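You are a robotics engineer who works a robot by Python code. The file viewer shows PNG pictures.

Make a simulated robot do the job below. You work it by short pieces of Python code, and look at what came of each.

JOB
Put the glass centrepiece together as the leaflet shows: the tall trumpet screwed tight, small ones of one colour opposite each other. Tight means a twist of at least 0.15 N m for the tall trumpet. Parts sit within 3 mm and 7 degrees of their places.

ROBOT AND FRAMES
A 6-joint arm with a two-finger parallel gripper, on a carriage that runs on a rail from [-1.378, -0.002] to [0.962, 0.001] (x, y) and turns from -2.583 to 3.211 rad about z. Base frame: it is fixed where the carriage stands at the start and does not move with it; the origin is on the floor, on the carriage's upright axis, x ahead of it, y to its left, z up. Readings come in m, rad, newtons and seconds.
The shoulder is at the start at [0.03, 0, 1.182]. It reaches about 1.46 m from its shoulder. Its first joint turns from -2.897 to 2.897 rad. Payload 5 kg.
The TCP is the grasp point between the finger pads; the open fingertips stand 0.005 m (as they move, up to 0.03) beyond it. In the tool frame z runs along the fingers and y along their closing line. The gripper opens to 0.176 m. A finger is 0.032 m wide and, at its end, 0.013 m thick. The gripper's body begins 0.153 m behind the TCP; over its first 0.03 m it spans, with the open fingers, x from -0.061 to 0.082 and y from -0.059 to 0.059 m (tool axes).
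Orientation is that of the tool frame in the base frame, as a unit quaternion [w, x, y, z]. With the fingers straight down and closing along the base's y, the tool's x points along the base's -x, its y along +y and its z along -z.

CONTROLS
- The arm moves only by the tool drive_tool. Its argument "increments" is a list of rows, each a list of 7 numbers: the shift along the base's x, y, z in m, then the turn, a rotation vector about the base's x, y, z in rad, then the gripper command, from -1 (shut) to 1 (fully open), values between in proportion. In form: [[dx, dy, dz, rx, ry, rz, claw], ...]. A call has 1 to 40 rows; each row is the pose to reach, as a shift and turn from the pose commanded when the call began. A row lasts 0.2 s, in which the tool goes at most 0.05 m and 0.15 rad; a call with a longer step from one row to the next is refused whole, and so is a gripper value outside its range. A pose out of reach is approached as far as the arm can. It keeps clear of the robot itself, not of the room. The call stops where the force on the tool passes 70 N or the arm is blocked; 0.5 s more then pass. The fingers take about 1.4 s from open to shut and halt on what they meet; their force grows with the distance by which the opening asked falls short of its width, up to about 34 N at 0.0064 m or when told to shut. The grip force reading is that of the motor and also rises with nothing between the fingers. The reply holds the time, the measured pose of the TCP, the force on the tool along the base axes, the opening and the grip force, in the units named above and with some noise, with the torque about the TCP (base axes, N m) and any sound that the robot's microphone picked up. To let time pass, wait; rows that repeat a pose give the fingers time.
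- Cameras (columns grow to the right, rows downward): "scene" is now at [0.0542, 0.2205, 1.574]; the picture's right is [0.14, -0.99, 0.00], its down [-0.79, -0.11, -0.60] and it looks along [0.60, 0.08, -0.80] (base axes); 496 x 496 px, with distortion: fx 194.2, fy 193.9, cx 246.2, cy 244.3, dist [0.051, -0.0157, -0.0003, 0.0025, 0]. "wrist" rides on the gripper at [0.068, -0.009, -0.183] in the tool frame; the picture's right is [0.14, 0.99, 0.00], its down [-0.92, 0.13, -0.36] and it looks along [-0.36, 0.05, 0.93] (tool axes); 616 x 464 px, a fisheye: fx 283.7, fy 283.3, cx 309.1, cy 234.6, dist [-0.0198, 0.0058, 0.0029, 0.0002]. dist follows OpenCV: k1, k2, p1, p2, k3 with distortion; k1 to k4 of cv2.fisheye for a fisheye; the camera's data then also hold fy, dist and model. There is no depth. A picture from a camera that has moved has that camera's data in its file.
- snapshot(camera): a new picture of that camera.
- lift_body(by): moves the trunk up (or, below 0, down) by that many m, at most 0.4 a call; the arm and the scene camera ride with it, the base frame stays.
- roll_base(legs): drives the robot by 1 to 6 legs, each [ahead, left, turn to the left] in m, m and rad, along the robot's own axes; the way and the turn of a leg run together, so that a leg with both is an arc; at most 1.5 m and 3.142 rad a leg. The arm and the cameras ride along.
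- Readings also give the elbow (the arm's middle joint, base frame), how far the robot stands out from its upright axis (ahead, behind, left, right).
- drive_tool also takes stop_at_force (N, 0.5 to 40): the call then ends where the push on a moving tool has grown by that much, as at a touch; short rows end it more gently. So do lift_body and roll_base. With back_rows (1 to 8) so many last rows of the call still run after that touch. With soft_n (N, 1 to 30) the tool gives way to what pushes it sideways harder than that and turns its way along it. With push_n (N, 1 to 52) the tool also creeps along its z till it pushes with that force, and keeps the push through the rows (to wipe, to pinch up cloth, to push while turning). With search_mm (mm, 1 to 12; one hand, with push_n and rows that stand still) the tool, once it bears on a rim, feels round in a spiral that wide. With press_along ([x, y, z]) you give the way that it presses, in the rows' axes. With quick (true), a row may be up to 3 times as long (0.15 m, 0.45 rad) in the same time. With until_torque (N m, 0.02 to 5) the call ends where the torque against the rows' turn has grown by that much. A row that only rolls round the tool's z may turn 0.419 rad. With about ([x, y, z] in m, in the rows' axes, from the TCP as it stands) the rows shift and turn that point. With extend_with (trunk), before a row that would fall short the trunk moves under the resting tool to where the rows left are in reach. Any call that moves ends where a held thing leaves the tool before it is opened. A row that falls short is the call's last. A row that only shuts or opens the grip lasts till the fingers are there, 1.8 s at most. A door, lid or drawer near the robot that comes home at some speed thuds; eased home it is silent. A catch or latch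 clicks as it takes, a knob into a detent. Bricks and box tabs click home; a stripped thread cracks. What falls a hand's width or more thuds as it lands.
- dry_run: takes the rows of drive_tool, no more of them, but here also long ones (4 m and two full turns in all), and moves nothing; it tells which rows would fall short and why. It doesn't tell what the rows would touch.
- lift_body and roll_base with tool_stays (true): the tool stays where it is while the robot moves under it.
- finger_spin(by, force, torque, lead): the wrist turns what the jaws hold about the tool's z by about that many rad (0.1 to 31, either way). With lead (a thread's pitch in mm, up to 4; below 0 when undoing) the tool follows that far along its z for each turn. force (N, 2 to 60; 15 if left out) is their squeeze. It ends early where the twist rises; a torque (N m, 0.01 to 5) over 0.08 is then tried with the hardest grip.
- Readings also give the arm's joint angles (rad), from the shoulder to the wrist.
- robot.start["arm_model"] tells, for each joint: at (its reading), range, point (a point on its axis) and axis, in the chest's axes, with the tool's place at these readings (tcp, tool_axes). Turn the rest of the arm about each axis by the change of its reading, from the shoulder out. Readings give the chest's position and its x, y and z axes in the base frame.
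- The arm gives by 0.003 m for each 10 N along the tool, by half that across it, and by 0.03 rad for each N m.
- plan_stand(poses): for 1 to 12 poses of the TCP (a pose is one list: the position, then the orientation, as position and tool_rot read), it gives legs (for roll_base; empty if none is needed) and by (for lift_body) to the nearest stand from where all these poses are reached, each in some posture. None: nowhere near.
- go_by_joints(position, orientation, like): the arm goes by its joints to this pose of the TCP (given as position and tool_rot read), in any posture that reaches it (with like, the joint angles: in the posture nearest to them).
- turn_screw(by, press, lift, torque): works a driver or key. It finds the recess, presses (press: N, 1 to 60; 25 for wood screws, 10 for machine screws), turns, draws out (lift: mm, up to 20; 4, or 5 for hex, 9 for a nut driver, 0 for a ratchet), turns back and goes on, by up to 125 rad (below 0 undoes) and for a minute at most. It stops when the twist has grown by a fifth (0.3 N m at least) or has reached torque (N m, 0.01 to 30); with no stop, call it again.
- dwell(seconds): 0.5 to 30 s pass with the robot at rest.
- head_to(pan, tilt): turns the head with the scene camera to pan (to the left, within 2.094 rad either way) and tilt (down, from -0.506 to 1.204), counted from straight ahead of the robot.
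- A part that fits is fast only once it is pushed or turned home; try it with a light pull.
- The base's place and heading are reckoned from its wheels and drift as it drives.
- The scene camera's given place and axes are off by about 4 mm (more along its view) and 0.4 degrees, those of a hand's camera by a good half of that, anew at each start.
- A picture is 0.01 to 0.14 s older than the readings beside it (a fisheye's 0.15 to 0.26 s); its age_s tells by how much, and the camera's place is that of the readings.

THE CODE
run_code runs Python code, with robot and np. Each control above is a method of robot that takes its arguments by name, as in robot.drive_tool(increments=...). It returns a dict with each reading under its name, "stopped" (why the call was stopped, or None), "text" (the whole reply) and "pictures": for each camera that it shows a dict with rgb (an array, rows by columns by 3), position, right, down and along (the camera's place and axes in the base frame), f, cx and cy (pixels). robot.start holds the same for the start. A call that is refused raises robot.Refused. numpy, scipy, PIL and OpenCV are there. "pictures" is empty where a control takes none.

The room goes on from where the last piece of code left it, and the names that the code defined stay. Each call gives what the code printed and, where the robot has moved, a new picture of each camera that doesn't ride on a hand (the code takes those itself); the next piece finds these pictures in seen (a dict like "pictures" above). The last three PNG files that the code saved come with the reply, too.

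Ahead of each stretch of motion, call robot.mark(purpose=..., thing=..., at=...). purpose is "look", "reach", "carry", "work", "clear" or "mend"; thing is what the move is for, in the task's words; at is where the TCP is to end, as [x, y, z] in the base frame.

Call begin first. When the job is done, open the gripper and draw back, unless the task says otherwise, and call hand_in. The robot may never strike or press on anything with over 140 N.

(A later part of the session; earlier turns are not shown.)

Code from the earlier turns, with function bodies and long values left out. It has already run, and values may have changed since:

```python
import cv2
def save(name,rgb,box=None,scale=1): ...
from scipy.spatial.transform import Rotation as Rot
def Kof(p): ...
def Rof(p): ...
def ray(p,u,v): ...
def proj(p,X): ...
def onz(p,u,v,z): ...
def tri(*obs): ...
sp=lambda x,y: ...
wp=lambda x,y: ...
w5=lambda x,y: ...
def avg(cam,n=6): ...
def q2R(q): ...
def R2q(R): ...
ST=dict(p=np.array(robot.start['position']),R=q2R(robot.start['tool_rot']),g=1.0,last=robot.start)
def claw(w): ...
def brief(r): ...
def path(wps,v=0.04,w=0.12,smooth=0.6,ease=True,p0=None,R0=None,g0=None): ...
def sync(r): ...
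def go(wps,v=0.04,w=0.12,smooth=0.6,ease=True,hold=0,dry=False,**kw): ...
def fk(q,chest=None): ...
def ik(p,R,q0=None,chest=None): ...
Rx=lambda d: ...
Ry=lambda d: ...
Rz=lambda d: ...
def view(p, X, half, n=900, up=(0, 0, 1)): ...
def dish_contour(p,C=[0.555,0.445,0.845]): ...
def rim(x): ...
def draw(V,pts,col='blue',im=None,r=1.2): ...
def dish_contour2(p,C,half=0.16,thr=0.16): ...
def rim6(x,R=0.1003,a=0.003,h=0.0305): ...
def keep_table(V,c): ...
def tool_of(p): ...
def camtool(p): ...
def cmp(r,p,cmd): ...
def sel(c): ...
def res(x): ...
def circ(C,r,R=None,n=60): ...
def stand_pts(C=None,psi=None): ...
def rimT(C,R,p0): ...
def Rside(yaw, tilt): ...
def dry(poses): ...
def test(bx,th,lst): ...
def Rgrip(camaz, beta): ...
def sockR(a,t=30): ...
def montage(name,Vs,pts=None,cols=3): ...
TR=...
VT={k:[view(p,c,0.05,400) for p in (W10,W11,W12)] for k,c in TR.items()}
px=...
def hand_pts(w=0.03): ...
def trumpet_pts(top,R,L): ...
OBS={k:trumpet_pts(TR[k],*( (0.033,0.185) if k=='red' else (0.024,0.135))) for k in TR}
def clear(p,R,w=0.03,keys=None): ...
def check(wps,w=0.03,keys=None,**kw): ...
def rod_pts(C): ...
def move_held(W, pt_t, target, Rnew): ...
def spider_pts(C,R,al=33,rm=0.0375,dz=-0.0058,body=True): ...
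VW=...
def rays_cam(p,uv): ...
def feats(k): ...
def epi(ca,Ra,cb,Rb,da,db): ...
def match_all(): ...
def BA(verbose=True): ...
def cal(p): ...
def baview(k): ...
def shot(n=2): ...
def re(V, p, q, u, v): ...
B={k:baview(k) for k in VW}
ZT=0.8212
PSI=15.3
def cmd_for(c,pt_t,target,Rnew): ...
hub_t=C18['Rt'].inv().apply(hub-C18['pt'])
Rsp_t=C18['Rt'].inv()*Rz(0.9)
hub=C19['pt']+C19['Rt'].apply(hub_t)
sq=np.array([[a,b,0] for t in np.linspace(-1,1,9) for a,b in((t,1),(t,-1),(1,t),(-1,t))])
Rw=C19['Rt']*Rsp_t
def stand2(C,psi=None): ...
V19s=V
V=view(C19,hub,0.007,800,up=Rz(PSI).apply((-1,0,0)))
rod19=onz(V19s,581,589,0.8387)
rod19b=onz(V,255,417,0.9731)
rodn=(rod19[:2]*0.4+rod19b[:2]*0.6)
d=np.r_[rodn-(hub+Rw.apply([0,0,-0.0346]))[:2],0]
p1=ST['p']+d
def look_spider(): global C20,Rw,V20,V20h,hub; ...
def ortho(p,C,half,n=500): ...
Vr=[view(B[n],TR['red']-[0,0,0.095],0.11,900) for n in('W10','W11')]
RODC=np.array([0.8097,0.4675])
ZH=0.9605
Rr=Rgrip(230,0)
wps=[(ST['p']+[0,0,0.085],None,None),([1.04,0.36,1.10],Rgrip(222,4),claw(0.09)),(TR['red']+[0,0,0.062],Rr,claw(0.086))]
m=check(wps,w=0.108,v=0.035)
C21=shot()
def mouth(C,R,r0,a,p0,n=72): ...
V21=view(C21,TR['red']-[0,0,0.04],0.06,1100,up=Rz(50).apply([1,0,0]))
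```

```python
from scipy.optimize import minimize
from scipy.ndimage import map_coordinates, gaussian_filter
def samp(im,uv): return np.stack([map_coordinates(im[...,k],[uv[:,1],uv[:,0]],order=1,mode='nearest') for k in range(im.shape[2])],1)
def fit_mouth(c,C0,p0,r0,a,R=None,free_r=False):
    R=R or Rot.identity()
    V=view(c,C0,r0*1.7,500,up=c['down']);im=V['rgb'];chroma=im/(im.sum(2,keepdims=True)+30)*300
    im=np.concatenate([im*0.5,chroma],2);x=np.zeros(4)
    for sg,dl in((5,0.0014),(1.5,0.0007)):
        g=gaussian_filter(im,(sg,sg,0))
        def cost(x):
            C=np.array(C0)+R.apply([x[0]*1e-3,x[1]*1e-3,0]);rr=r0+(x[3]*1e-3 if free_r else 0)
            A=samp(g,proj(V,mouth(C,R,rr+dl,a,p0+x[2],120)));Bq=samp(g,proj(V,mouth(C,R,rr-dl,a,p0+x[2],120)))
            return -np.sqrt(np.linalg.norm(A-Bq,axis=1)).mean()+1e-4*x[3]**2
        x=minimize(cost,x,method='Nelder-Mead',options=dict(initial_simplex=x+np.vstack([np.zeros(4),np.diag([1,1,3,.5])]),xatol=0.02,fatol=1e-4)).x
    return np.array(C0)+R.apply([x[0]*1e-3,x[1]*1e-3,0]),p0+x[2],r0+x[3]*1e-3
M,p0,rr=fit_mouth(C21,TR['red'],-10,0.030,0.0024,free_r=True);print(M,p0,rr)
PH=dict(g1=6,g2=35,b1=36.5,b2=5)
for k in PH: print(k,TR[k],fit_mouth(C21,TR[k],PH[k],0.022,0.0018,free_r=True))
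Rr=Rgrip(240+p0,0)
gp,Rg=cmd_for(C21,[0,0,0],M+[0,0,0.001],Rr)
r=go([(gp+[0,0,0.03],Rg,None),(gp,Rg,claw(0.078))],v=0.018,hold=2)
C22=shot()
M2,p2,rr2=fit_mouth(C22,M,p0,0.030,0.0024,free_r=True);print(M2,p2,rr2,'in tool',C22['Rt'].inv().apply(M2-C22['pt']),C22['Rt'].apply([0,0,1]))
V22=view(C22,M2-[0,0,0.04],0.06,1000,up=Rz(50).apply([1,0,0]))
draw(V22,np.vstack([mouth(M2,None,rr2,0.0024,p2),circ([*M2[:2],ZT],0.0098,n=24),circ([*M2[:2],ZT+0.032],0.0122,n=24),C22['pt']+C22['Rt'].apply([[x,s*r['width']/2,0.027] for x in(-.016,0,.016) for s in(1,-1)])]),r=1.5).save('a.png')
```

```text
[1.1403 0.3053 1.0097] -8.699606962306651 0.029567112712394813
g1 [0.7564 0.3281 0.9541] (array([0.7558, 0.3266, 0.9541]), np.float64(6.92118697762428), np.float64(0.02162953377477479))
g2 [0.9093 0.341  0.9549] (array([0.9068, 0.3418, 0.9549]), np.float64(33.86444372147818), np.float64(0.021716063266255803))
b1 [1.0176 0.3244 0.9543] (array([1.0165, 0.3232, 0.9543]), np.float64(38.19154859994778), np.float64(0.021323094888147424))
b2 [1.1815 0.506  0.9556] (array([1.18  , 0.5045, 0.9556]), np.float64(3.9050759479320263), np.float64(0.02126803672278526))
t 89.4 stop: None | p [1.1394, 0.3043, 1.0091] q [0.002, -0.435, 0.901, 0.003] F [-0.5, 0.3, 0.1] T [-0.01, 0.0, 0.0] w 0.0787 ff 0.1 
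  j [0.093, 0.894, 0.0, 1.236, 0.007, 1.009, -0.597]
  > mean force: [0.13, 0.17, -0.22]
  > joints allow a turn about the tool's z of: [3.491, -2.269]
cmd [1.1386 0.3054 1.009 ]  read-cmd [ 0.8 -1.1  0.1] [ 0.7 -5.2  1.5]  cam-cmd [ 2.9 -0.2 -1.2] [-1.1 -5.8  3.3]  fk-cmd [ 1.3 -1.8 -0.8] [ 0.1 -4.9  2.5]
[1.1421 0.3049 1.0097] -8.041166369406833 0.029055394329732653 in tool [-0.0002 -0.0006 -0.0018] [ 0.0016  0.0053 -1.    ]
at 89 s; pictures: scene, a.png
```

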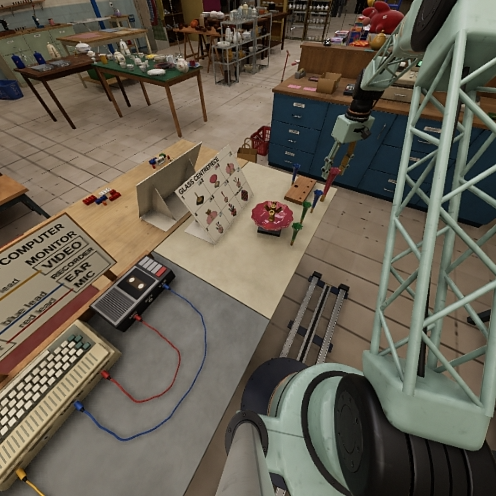

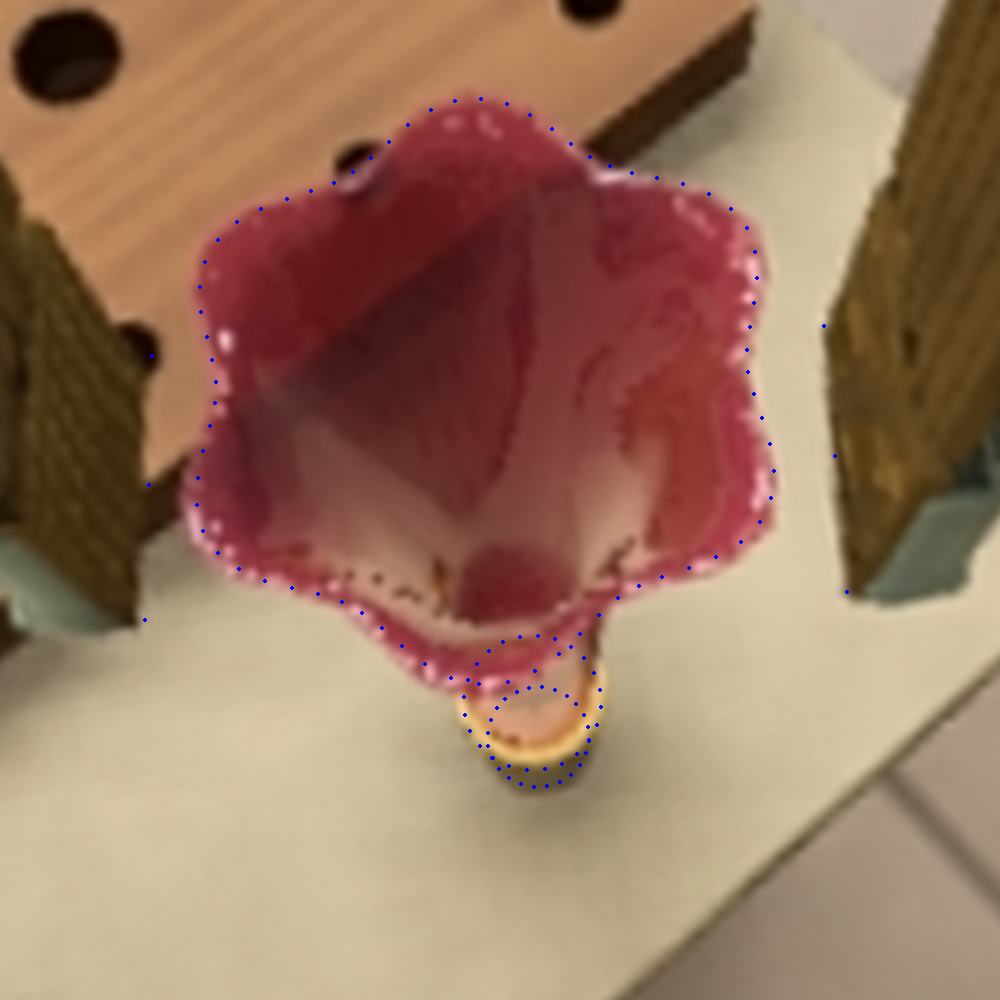

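```python
p1=ST['p']+C22['Rt'].apply([-0.0006,-0.0006,0]);d=p1-ST['p']
rows=[[*d,0,0,0,claw(w_)] for w_ in (0.070,0.063,0.057,0.052,0.052,0.052)]
r=robot.drive_tool(increments=[[float(x) for x in row] for row in rows]);brief(r);ST.update(p=p1,g=claw(0.052),last=r)
C23=shot()
M3,p3,rr3=fit_mouth(C23,M2,p2,0.0293,0.0024,free_r=True);print(M3,p3,rr3,'in tool',C23['Rt'].inv().apply(M3-C23['pt']),C23['Rt'].apply([0,0,1]))
V23=view(C23,M3-[0,0,0.04],0.06,1000,up=Rz(50).apply([1,0,0]))
draw(V23,np.vstack([mouth(M3,None,rr3,0.0024,p3),circ([*M3[:2],ZT],0.0098,n=24),circ([*M3[:2],ZT+0.032],0.0122,n=24)]),r=1.5).save('a.png')
```

```text
t 91.6 stop: None | p [1.1394, 0.3043, 1.0094] q [0.002, -0.435, 0.901, 0.003] F [-0.4, -0.2, -0.2] T [-0.04, -0.02, 0.03] w 0.0604 ff 33.1 
  j [0.093, 0.894, 0.0, 1.236, 0.007, 1.009, -0.597]
  > mean force: [0.03, -0.07, -0.31]
  > joints allow a turn about the tool's z of: [3.491, -2.269]
cmd [1.1395 0.3055 1.009 ]  read-cmd [-0.1 -1.2  0.4] [ 0.7 -5.2  1.5]  cam-cmd [ 2.  -0.3 -0.8] [-0.7 -6.   3.2]  fk-cmd [ 0.5 -1.9 -0.8] [ 0.1 -4.9  2.5]
[1.141  0.3055 1.0097] -9.175356931457081 0.029612667826610064 in tool [ 0.0001  0.0006 -0.0015] [ 0.0019  0.0057 -1.    ]
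at 92 s; pictures: scene, a.png
```

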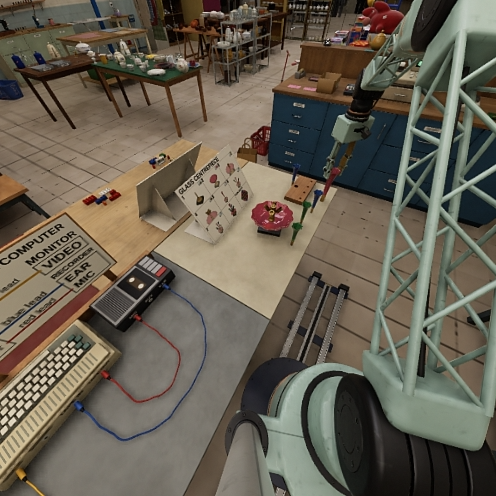

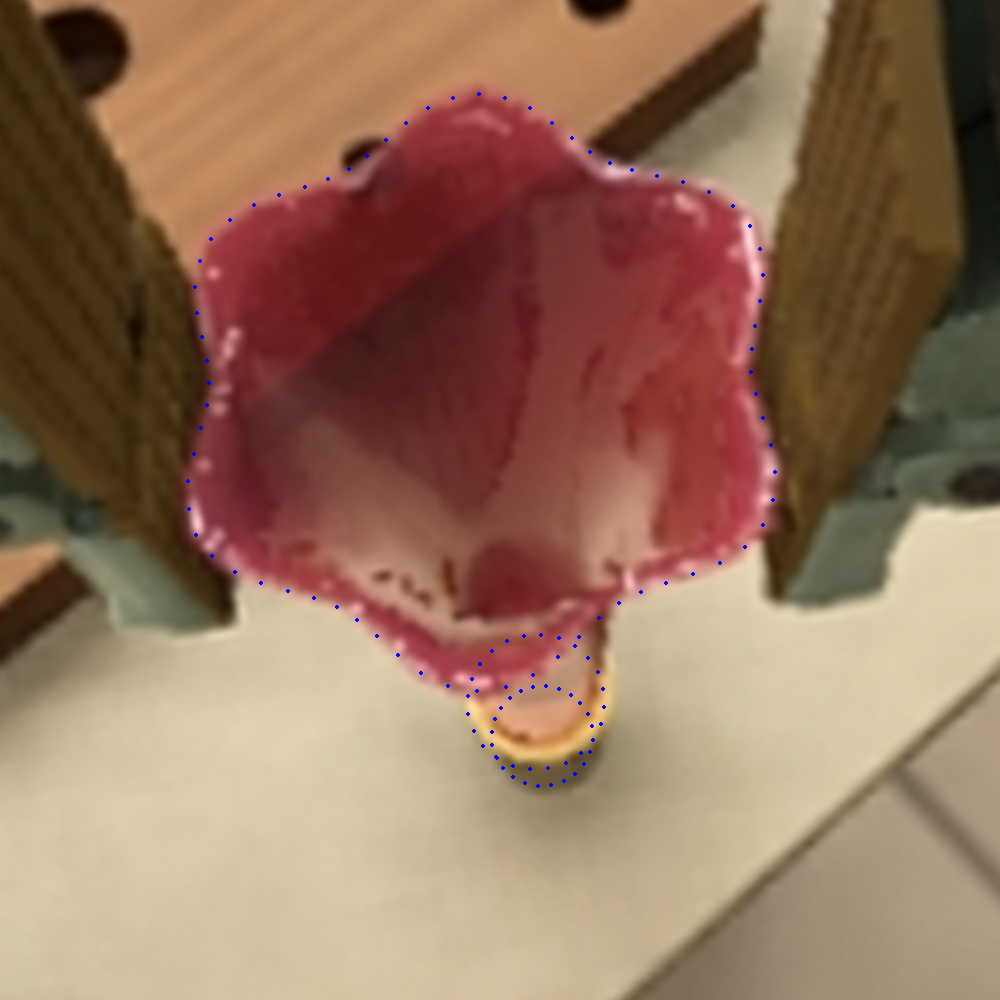

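```python
fb=onz(V23,546,738,ZT);fb_t=C23['Rt'].inv().apply(fb-C23['pt']);mo_t=C23['Rt'].inv().apply(M3-C23['pt']);print(fb_t,mo_t)
Rn=Rgrip(330,0)
tp,tR=cmd_for(C23,fb_t,[*RODC,0.986],Rn);tR=Rn
robot.mark(purpose='carry',thing='tall trumpet',at=[float(RODC[0]),float(RODC[1]),1.158])
p0=ST['p']
wps=[(p0+[0,0,0.05],None,None),([1.12,0.32,1.19],Rgrip(255,0),None),(tp+[0.01,-0.005,0.028],tR,None),(tp,tR,None)]
m=check(wps,w=0.06,v=0.03,keys=['g1','g2','b1','b2','leaflet'])
r=go(wps,v=0.03,smooth=0.7,hold=3)
C24=shot(4)
def held_pts(c,tip_t,top_t,rings):
    a=c['pt']+c['Rt'].apply(tip_t);b=c['pt']+c['Rt'].apply(top_t);ax=(b-a)/np.linalg.norm(b-a)
    R=Rot.align_vectors([ax],[[0,0,1]])[0]
    return a,ax,np.vstack([circ(a+h*ax,rr,R,24) for h,rr in rings])
fb,ax,hp=held_pts(C24,fb_t,mo_t,[(0,0.01),(0.032,0.0122)]);print(fb,ax)
V24=view(C24,[*RODC,ZH],0.06,1300,up=Rz(150).apply([1,0,0]))
im=draw(V24,spider_pts([*RODC,ZH],Rz(PSI),body=False),r=1.5);draw(V24,hp,'red',im,1.5).save('a.png')
```

```text
[ 0.0016 -0.0006  0.187 ] [ 0.0001  0.0006 -0.0015]
21 {'g1': 0.21, 'g2': 0.159, 'b1': 0.066, 'b2': 0.155, 'leaflet': 0.287} every row is in reach
t 96.5 stop: None | p [0.8062, 0.4669, 1.1747] q [-0.003, 0.966, -0.259, 0.0] F [-0.7, 0.2, -0.9] T [-0.01, 0.0, 0.01] w 0.0604 ff 32.6 
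  j [-0.264, 0.457, 0.0, 1.737, 0.005, 0.944, -1.957]
  > mean force: [-0.33, -0.17, -1.55]
  > joints allow a turn about the tool's z of: [4.887, -1.047]
cmd [0.806  0.4681 1.1738]  read-cmd [ 0.2 -1.2  0.9] [ 5.8 -1.6 -0.3]  cam-cmd [1.6 0.  0.1] [ 5.8 -3.7 -0. ]  fk-cmd [ 0.5 -1.2 -0.8] [ 5.5 -0.4  0.4]
[0.8099 0.4689 0.9869] [-0.0138 -0.007   0.9999]
at 97 s; pictures: scene, a.png
```

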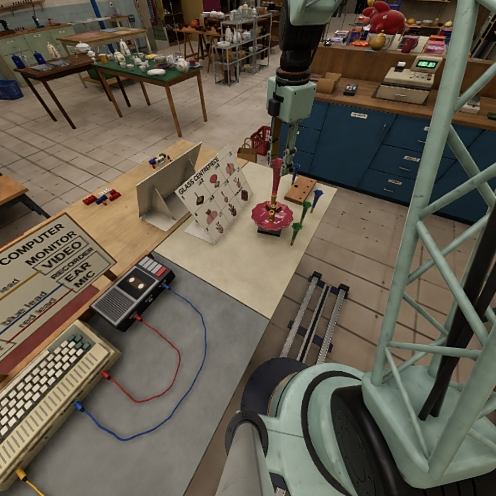

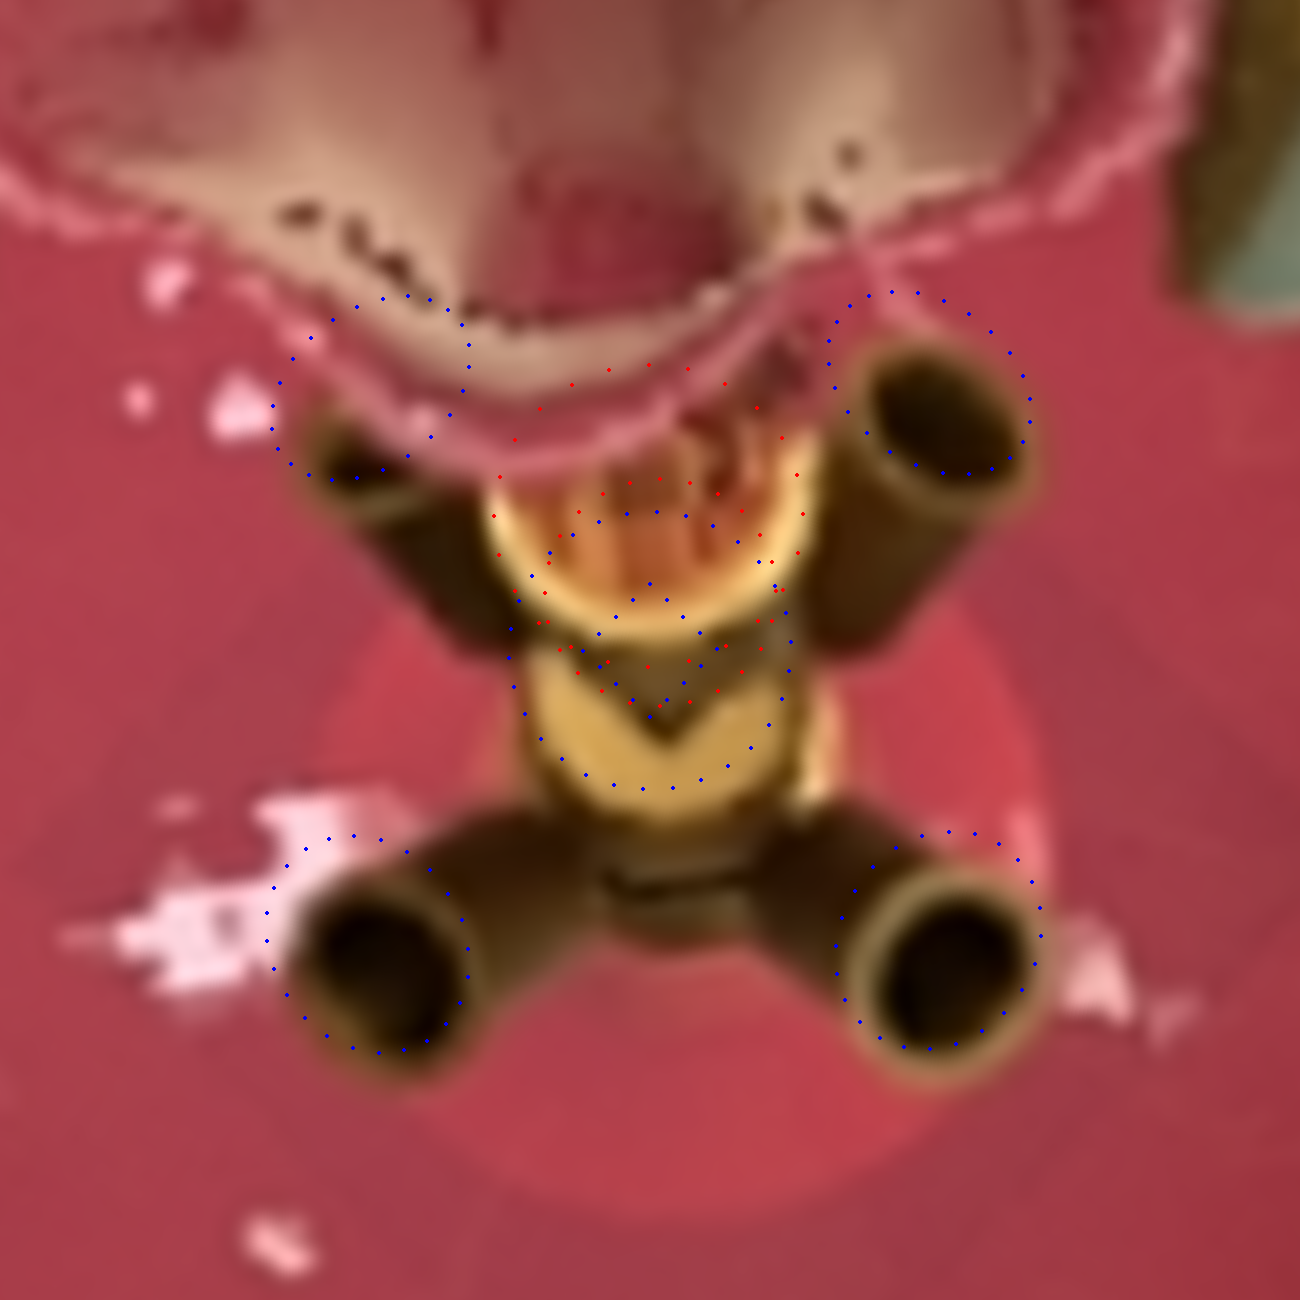

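```python
def toolview(c,pt_t,half,n=700):
    return view(c,c['pt']+c['Rt'].apply(pt_t),half,n,up=c['Rt'].apply([-1,0,0]))
ims=[]
for c in (C23,C24):
    V=toolview(c,fb_t-[0,0,0.02],0.025,900);ims.append(np.array(draw(V,held_pts(c,fb_t,mo_t,[(0,0.01),(0.032,0.0122)])[2],r=2)))
save('a.png',np.hstack(ims))
def fit_spider(c,C0,socks=(0,1,2,3),psi0=None,rin=0.0076):
    psi0=PSI if psi0 is None else psi0
    V=view(c,C0,0.07,700,up=c['down']);im=np.log(V['rgb'][...,:2].mean(2,keepdims=True)+15);x=np.zeros(3)
    def rings(x,rr):
        C=np.array(C0)+[x[0]*1e-3,x[1]*1e-3,0]
        return np.vstack([circ(C+Rz(psi0+x[2]+90*i).apply([0.0372,0,-0.0058]),rr,Rz(psi0+x[2]+90*i)*Ry(33),30) for i in socks])
    for sg,dl in((8,0.003),(2,0.0012)):
        g=gaussian_filter(im,(sg,sg,0))
        cost=lambda x:-(samp(g,proj(V,rings(x,rin+dl)))-samp(g,proj(V,rings(x,rin-dl)))).mean()
        x=minimize(cost,x,method='Nelder-Mead',options=dict(initial_simplex=x+np.vstack([np.zeros(3),np.diag([1.5,1.5,1])]),xatol=0.02,fatol=1e-5)).x
    return np.array(C0)+[x[0]*1e-3,x[1]*1e-3,0],psi0+x[2]
H24,psi24=fit_spider(C24,onz(V24,662,684,ZH),(0,1,3));print(H24,psi24,onz(V24,662,684,ZH))
Vp=view(seen['scene'],[*RODC,1.03],0.14,800);draw(Vp,np.vstack([hp,spider_pts(H24,Rz(psi24),body=False)[:30]])).save('b.png')
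```

```text
[0.8135 0.4671 0.9605] 15.002633133313395 [0.813  0.4669 0.9605]
at 97 s; pictures: a.png, b.png
```

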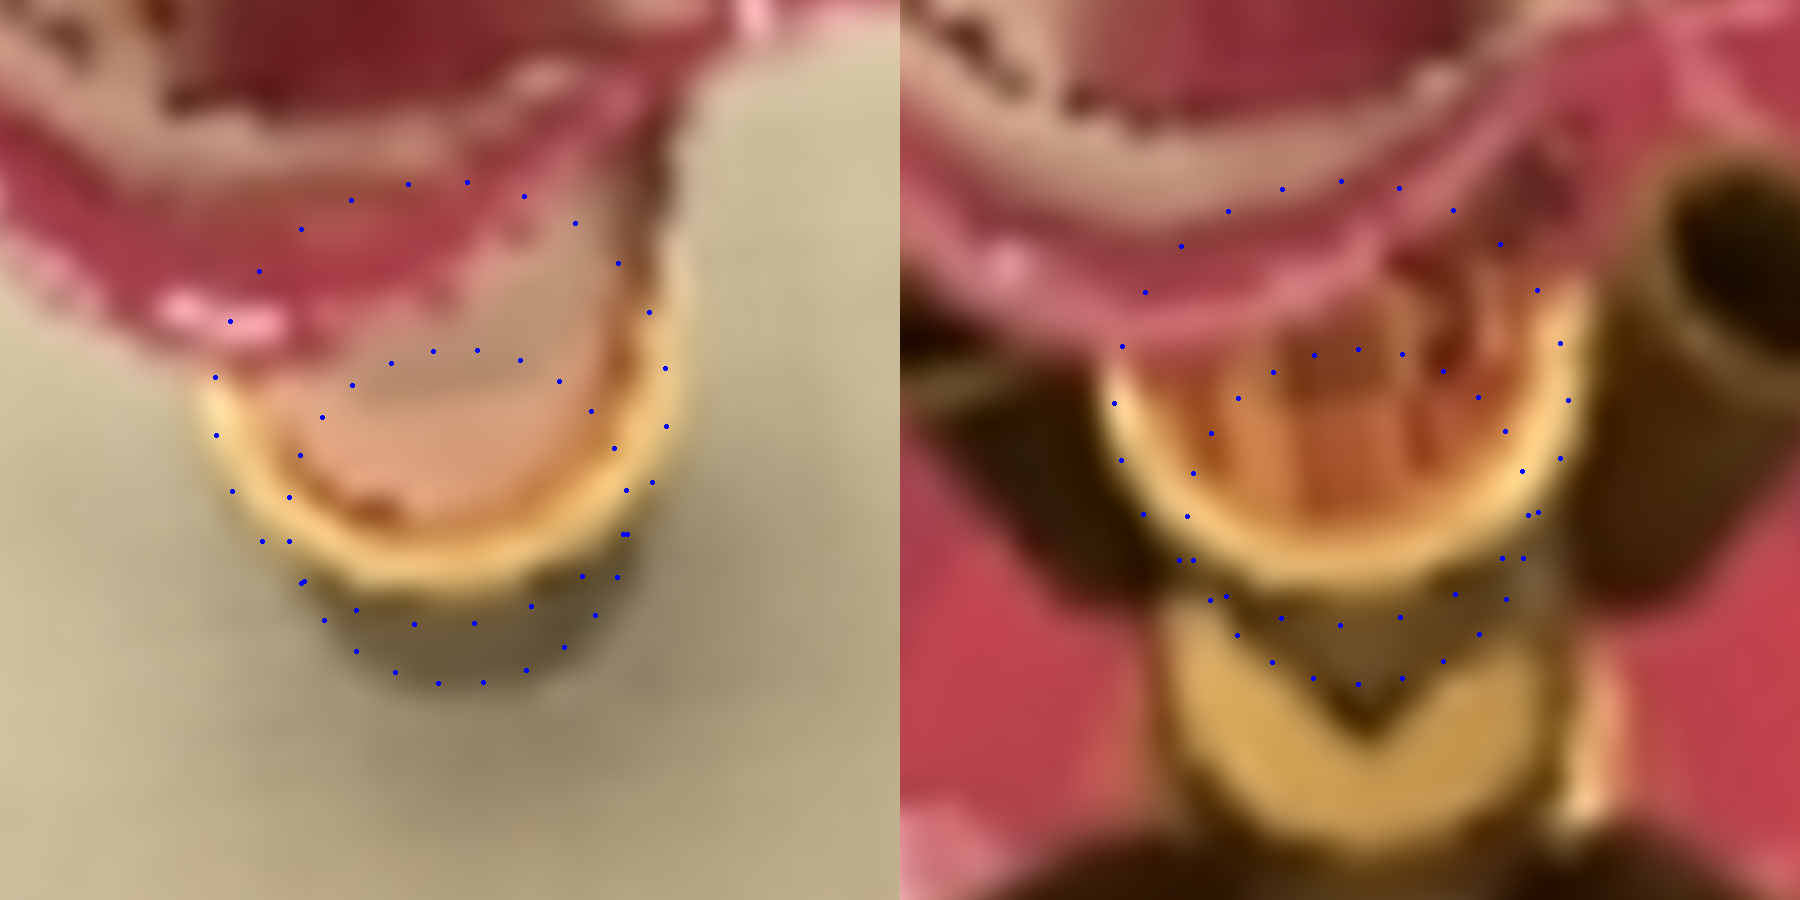

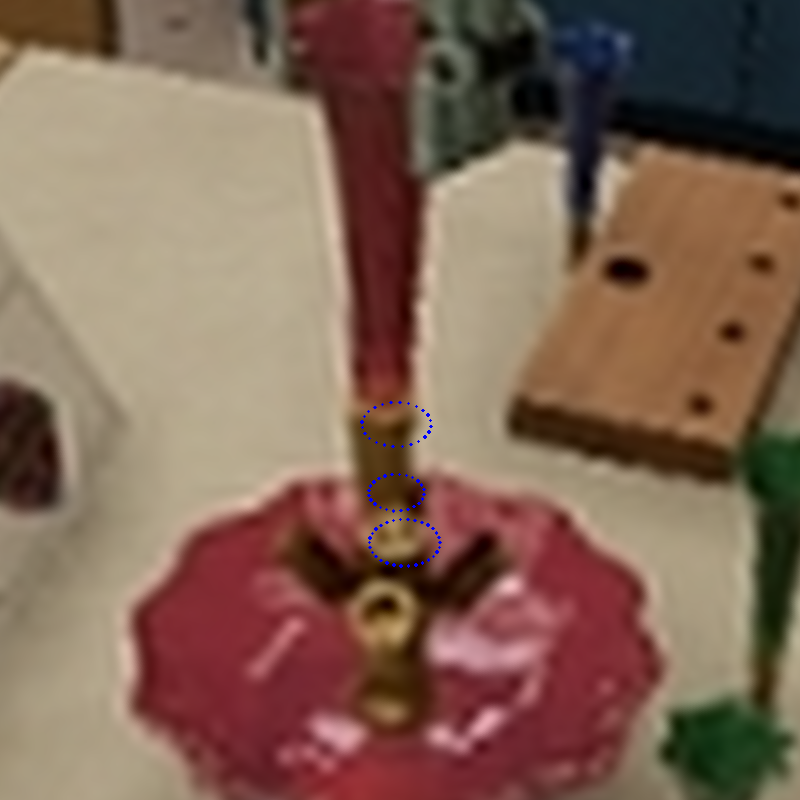

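```python
def align(c,tip_t,top_t,target,axis):
    a,ax,_=held_pts(c,tip_t,top_t,[(0,0.01)]);dR=Rot.align_vectors([axis],[ax])[0]
    return cmd_for(c,tip_t,target,dR*c['Rt'])
tp,tR=align(C24,fb_t,mo_t,[0.8133,0.4670,0.9775],[0,0,1])
r=go([(tp,tR,None)],v=0.004,hold=3)
def look_tall(socks=(0,1,3)):
    global C25,H25,fb,ax,V25
    C25=shot(3);fb,ax,hp=held_pts(C25,fb_t,mo_t,[(0,0.0107),(0.04,0.013)])
    H25,ps=fit_spider(C25,H24,socks);print('ferrule',fb,ax,'hub',H25,ps,'diff',(H25-fb)*1e3)
    V25=view(C25,H25,0.06,1100,up=C25['Rt'].apply([-1,0,0]))
    im=draw(V25,spider_pts(H25,Rz(ps),body=False),r=1.5);draw(V25,hp,'red',im,1.5).save('a.png')
look_tall()
```

```text
t 98.5 stop: None | p [0.8121, 0.4664, 1.1635] q [0.004, 0.966, -0.258, -0.007] F [-0.8, 0.6, -1.8] T [0.01, 0.01, -0.01] w 0.0604 ff 32.4 
  j [-0.258, 0.478, 0.0, 1.723, 0.007, 0.955, -1.963]
  > mean force: [0.15, 0.01, -1.22]
  > joints allow a turn about the tool's z of: [4.887, -1.047]
cmd [0.8119 0.4675 1.1644]  read-cmd [ 0.2 -1.1 -0.9] [2.9 1.8 1.6]  cam-cmd [-0.2  1.2 -1.8] [ 3.5 -0.5  0.1]  fk-cmd [ 0.1 -1.  -1.2] [ 2.7  1.  -0.8]
ferrule [0.811  0.4677 0.9756] [0.0031 0.0023 1.    ] hub [0.8113 0.4682 0.9605] 15.102107123859623 diff [  0.2877   0.4582 -15.0681]
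at 99 s; pictures: scene, a.png
```

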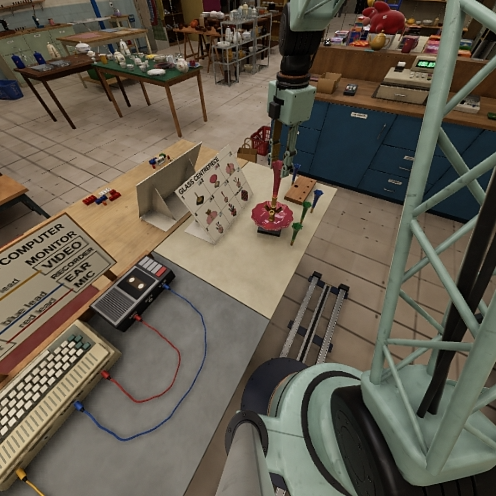

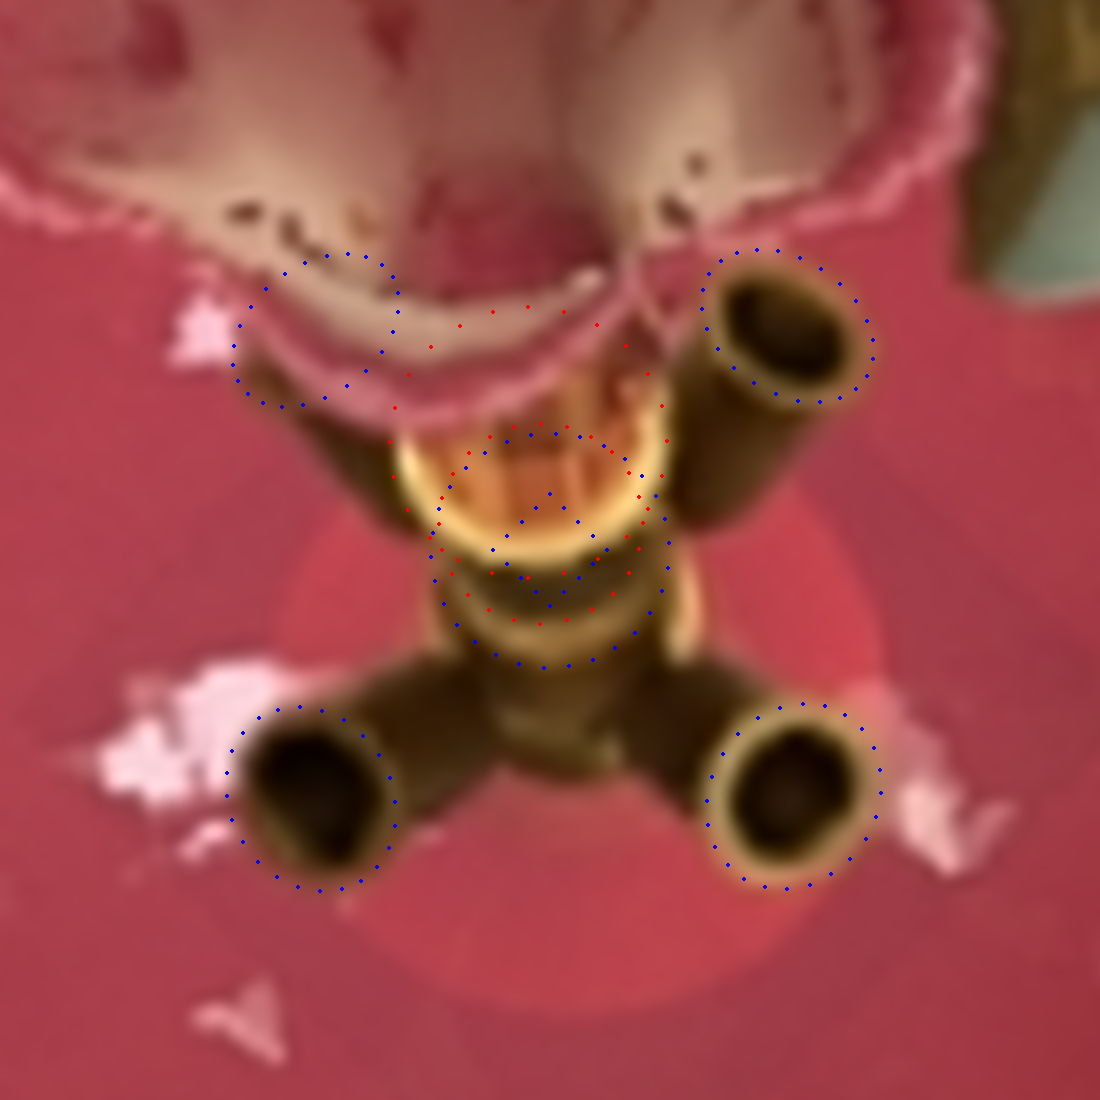

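```python
p1=ST['p']+[0.0002,0.0003,0]
r=go([(p1+[0,0,-0.001],None,None),(p1+[0,0,-0.016],None,None)],v=0.0015,smooth=0.2,hold=1,stop_at_force=3.5)
look_tall()
```

```text
t 101.1 stop: stopped in row 10: the force on the tool changed by as much as was asked; the commanded pose now lies on the row's line, as far along as the tool got | p [0.8124, 0.4665, 1.153] q [0.004, 0.966, -0.258, -0.007] F [-2.3, -4.0, -2.9] T [-0.01, -0.03, 0.01] w 0.0604 ff 32.1 
  j [-0.258, 0.487, 0.0, 1.733, 0.007, 0.934, -1.963]
  > joints allow a turn about the tool's z of: [4.887, -1.047]
  > stopped in row 10: the force on the tool changed by as much as was asked; the commanded pose now lies on the row's line, as far along as the tool got
cmd [0.8124 0.4665 1.153 ]  read-cmd [0. 0. 0.] [0. 0. 0.]  cam-cmd [-0.7  0.9  0.4] [ 1.  -2.  -1.7]  fk-cmd [ 0.4  0.5 -0.6] [ 1.1 -2.4 -2.5]
ferrule [0.8109 0.4665 0.9664] [0.0035 0.002  1.    ] hub [0.8112 0.4675 0.9605] 15.0623378993 diff [ 0.3341  0.9654 -5.8977]
at 101 s; pictures: scene, a.png
```

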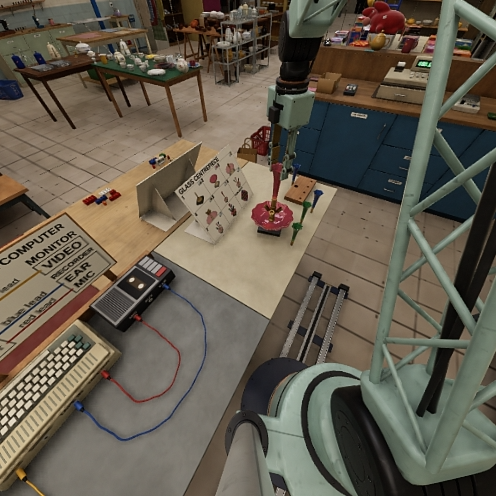

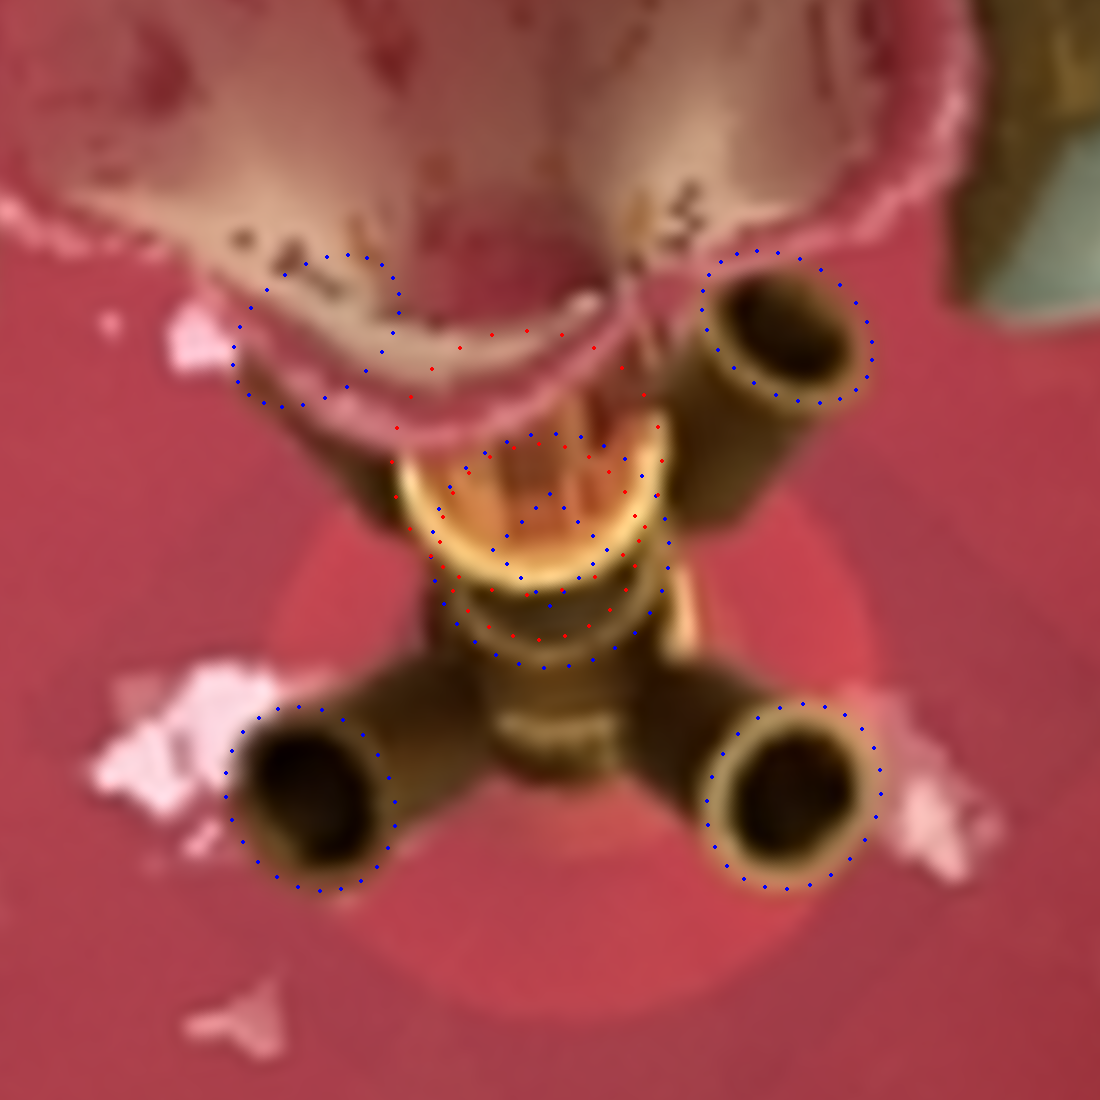

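```python
robot.mark(purpose='work',thing='tall trumpet',at=[float(ST['p'][0]),float(ST['p'][1]),1.148])
r=go([(ST['p']+[-0.0005,-0.0008,-0.0006],None,None)],v=0.002,hold=4)
print(r['text'])
```

```text
t 102.4 stop: None | p [0.812, 0.4663, 1.1529] q [0.003, 0.966, -0.258, -0.006] F [-2.2, -0.8, -1.1] T [0.07, -0.06, 0.01] w 0.0604 ff 32.2 
  j [-0.258, 0.485, 0.0, 1.737, 0.007, 0.932, -1.965]
  > mean force: [-1.79, -2.03, -0.32]
  > joints allow a turn about the tool's z of: [4.887, -1.047]
time: 102.4
position: [0.812, 0.4663, 1.1529]
tool_rot: [0.003, 0.966, -0.258, -0.006]
force: [-2.2, -0.8, -1.1]
mean force: [-1.79, -2.03, -0.32]
wrist_torque: [0.07, -0.06, 0.01]
width: 0.0604
finger_force: 32.2
joint angles: [-0.258, 0.485, 0.0, 1.737, 0.007, 0.932, -1.965]
elbow: [0.4998, 0.2231, 1.7347]
joints allow a turn about the tool's z of: [4.887, -1.047]
trunk travel left (down, up): [-0.149, 0.201]
robot x, y, heading: [0.1978, 0.0046, 0.393]
stands out: [0.967, 1.718, 0.826, 0.51]
chest position: [0.1997, 0.0002, 1.1809]
chest axes: [[0.9209, 0.3897, 0.0001], [-0.3897, 0.9209, 0.0], [-0.0001, -0.0001, 1.0]]
head pan, tilt: [0.141, 0.925]
at 102 s; pictures: scene
```

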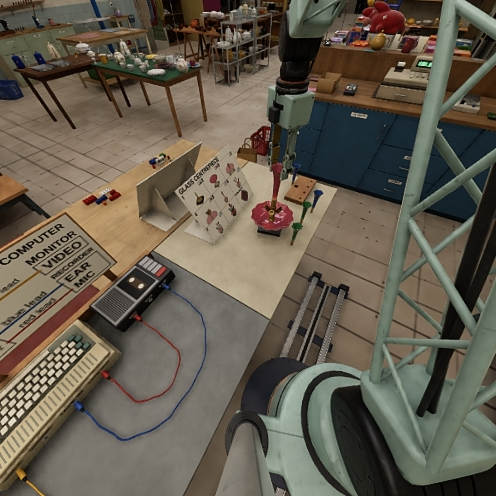

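```python
def roll(ang,dp,g,step=0.25,hold=3,**kw):
    zt=ST['R'].apply([0,0,1]);n=1
    while True:
        s=np.array([min(1,(i+.7)/2,(n-i-.3)/2) for i in range(n)])
        if s.sum()*step>=abs(ang): break
        n+=1
    s=np.cumsum(s)/s.sum()
    rows=[[*map(float,np.array(dp)*[min(1,4*t),min(1,4*t),t]),*map(float,zt*ang*t),g] for t in s];rows+=[rows[-1]]*hold
    r=robot.drive_tool(increments=rows,**kw);ST['last']=r;ST['g']=g
    if r['stopped']: sync(r)
    else: ST['p']=ST['p']+dp;ST['R']=Rot.from_rotvec(zt*ang)*ST['R']
    brief(r);return r
r=roll(4.8,[-0.0004,-0.0005,-0.0012],ST['g'],step=0.22,until_torque=0.2)
look_tall((0,1,2,3))
```

```text
t 107.9 stop: None | p [0.811, 0.4659, 1.1517] q [0.004, 0.887, 0.462, -0.004] F [-2.5, -1.0, -0.3] T [-0.36, -0.5, -0.05] w 0.0604 ff 32.7 
  j [-0.264, 0.483, 0.0, 1.74, -0.007, 0.927, 2.848]
  > mean force: [-1.89, -1.45, 0.12]
  > joints allow a turn about the tool's z of: [0.175, -5.76]
cmd [0.8115 0.4652 1.1512]  read-cmd [-0.5  0.7  0.5] [ -6.7 -12.2  -0.7]  cam-cmd [0.1 0.9 1.4] [ -5.9 -12.3   0.7]  fk-cmd [-0.5  1.4  1.4] [ -5.4 -12.6   1. ]
ferrule [0.8114 0.4658 0.9656] [ 0.0036 -0.0002  1.    ] hub [0.8115 0.4661 0.9605] 16.938482935807105 diff [ 0.1013  0.2891 -5.1176]
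at 108 s; pictures: scene, a.png
```

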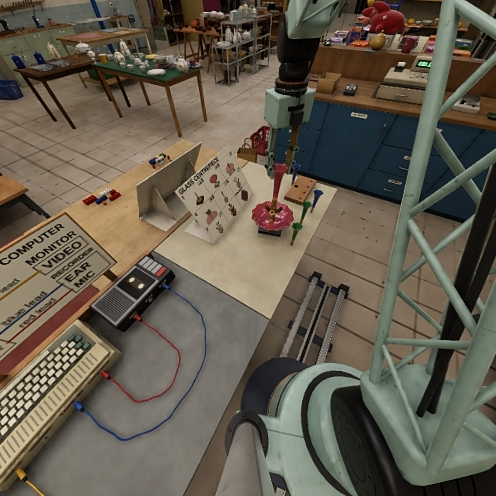

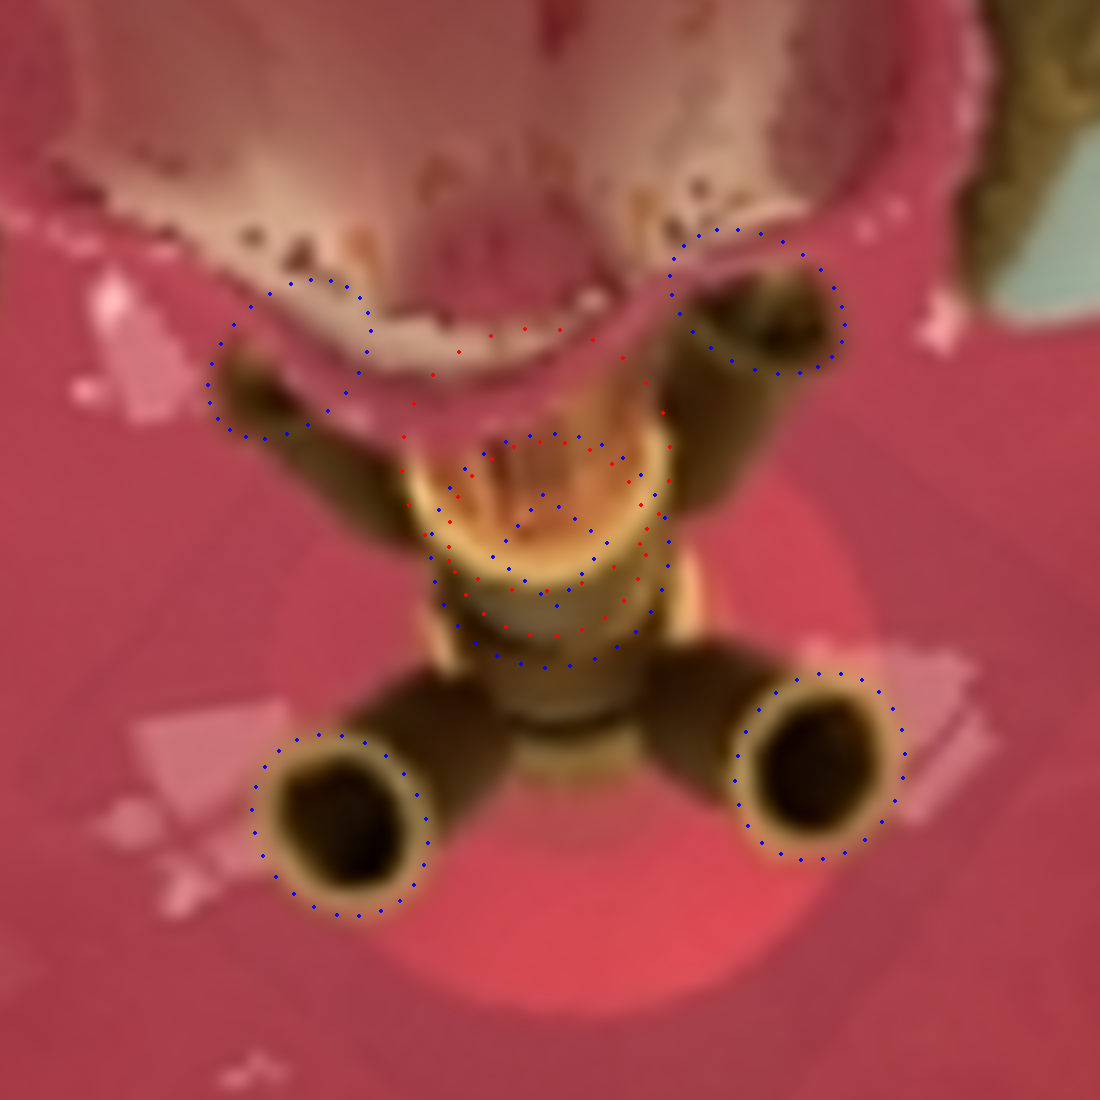

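```python
zt=ST['R'].apply([0,0,1]);Rv=Rot.align_vectors([[0,0,-1]],[zt])[0]*ST['R']
r=go([(ST['p']+[-0.0006,-0.0002,0],Rv,claw(0.074))])
r=roll(-5.65,np.zeros(3),claw(0.074),step=0.4,hold=1)
C26=shot()
ph0=p3-231.3+330-np.degrees(4.8)
zt_=ZH+0.1885+0.004
M6,p6,r6=fit_mouth(C26,[*C26['pt'][:2],zt_],ph0,0.0295,0.0024,free_r=True);print(M6,p6,ph0,r6,'rel',(M6-C26['pt'])*1e3,C26['Rt'].apply([0,0,1]))
V=view(C26,M6-[0,0,0.04],0.06,1000,up=C26['Rt'].apply([-1,0,0]))
H26,ps=fit_spider(C26,H25,(0,1,3));print(H26,ps)
draw(V,np.vstack([mouth(M6,None,r6,0.0024,p6),spider_pts(H26,Rz(ps),body=False)]),r=1.5).save('a.png')
```

```text
t 108.7 stop: None | p [0.811, 0.4653, 1.1512] q [-0.001, 0.887, 0.462, 0.001] F [0.8, -0.1, 0.0] T [-0.02, -0.04, 0.01] w 0.0741 ff 0.2 
  j [-0.26, 0.48, 0.0, 1.749, 0.002, 0.911, 2.84]
  > joints allow a turn about the tool's z of: [0.175, -5.76]
t 113.1 stop: None | p [0.8112, 0.4659, 1.1519] q [-0.002, 0.986, 0.167, 0.0] F [-0.3, -0.3, 0.7] T [0.03, 0.0, -0.01] w 0.0741 ff 0.0 
  j [-0.26, 0.478, 0.0, 1.751, 0.003, 0.909, -2.817]
  > joints allow a turn about the tool's z of: [5.76, -0.175]
cmd [0.8109 0.465  1.1512]  read-cmd [0.3 0.9 0.7] [3.9 0.7 7.5]  cam-cmd [-0.3  1.4  1.2] [ 4.4 -2.2  4.4]  fk-cmd [0.  1.1 0.7] [ 4.2 -1.6  5.9]
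[0.8095 0.4645 1.153 ] -185.9412249734063 -185.49509859425223 0.02990085409664351 rel [-1.1082 -1.8703  0.57  ] [ 0.0022  0.0044 -1.    ]
[0.8104 0.4658 0.9605] 16.949294699047083
at 113 s; pictures: scene, a.png
```

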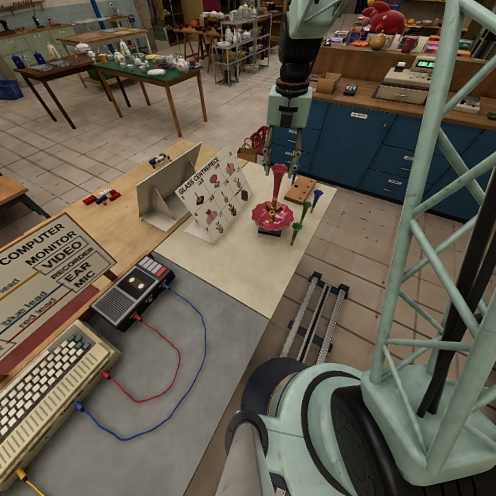

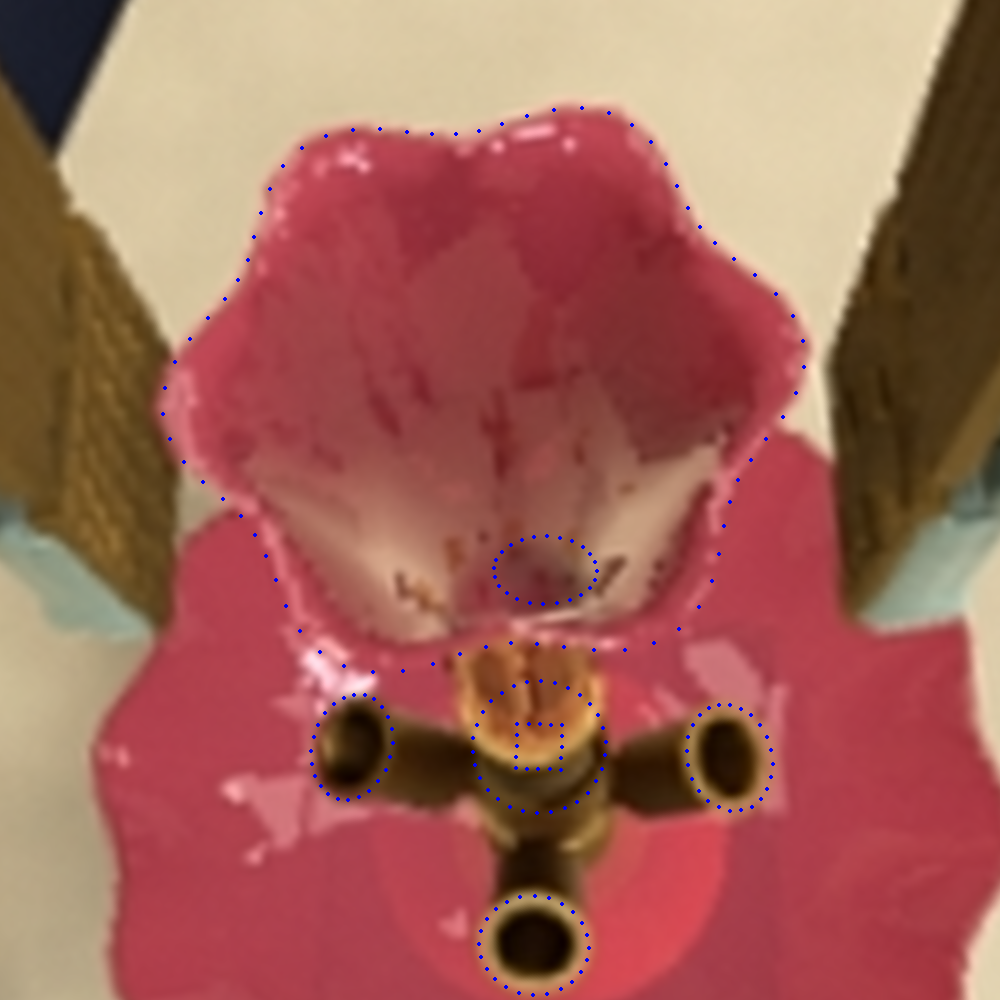

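```python
r=go([(ST['p']+[-0.0012,-0.0013,0],None,claw(0.059))],hold=2)
r=roll(5.7,[0,0,-0.0013],ST['g'],step=0.22,until_torque=0.15)
```

```text
t 114.0 stop: None | p [0.809, 0.4647, 1.1518] q [-0.002, 0.986, 0.166, 0.0] F [-0.6, 0.5, 0.0] T [-0.02, -0.03, 0.03] w 0.0593 ff 0.8 
  j [-0.258, 0.476, 0.0, 1.756, 0.003, 0.906, -2.815]
  > mean force: [-0.34, 1.06, -0.22]
  > joints allow a turn about the tool's z of: [5.76, -0.175]
t 120.3 stop: None | p [0.8096, 0.4649, 1.1503] q [0.0, 0.898, 0.44, 0.0] F [-1.3, 0.3, -0.2] T [-0.01, -0.01, -0.02] w 0.0593 ff 0.7 
  j [-0.26, 0.482, 0.0, 1.751, 0.002, 0.913, 2.89]
  > mean force: [-1.27, 0.67, 0.31]
  > joints allow a turn about the tool's z of: [0.0, -5.76]
at 120 s; pictures: scene
```

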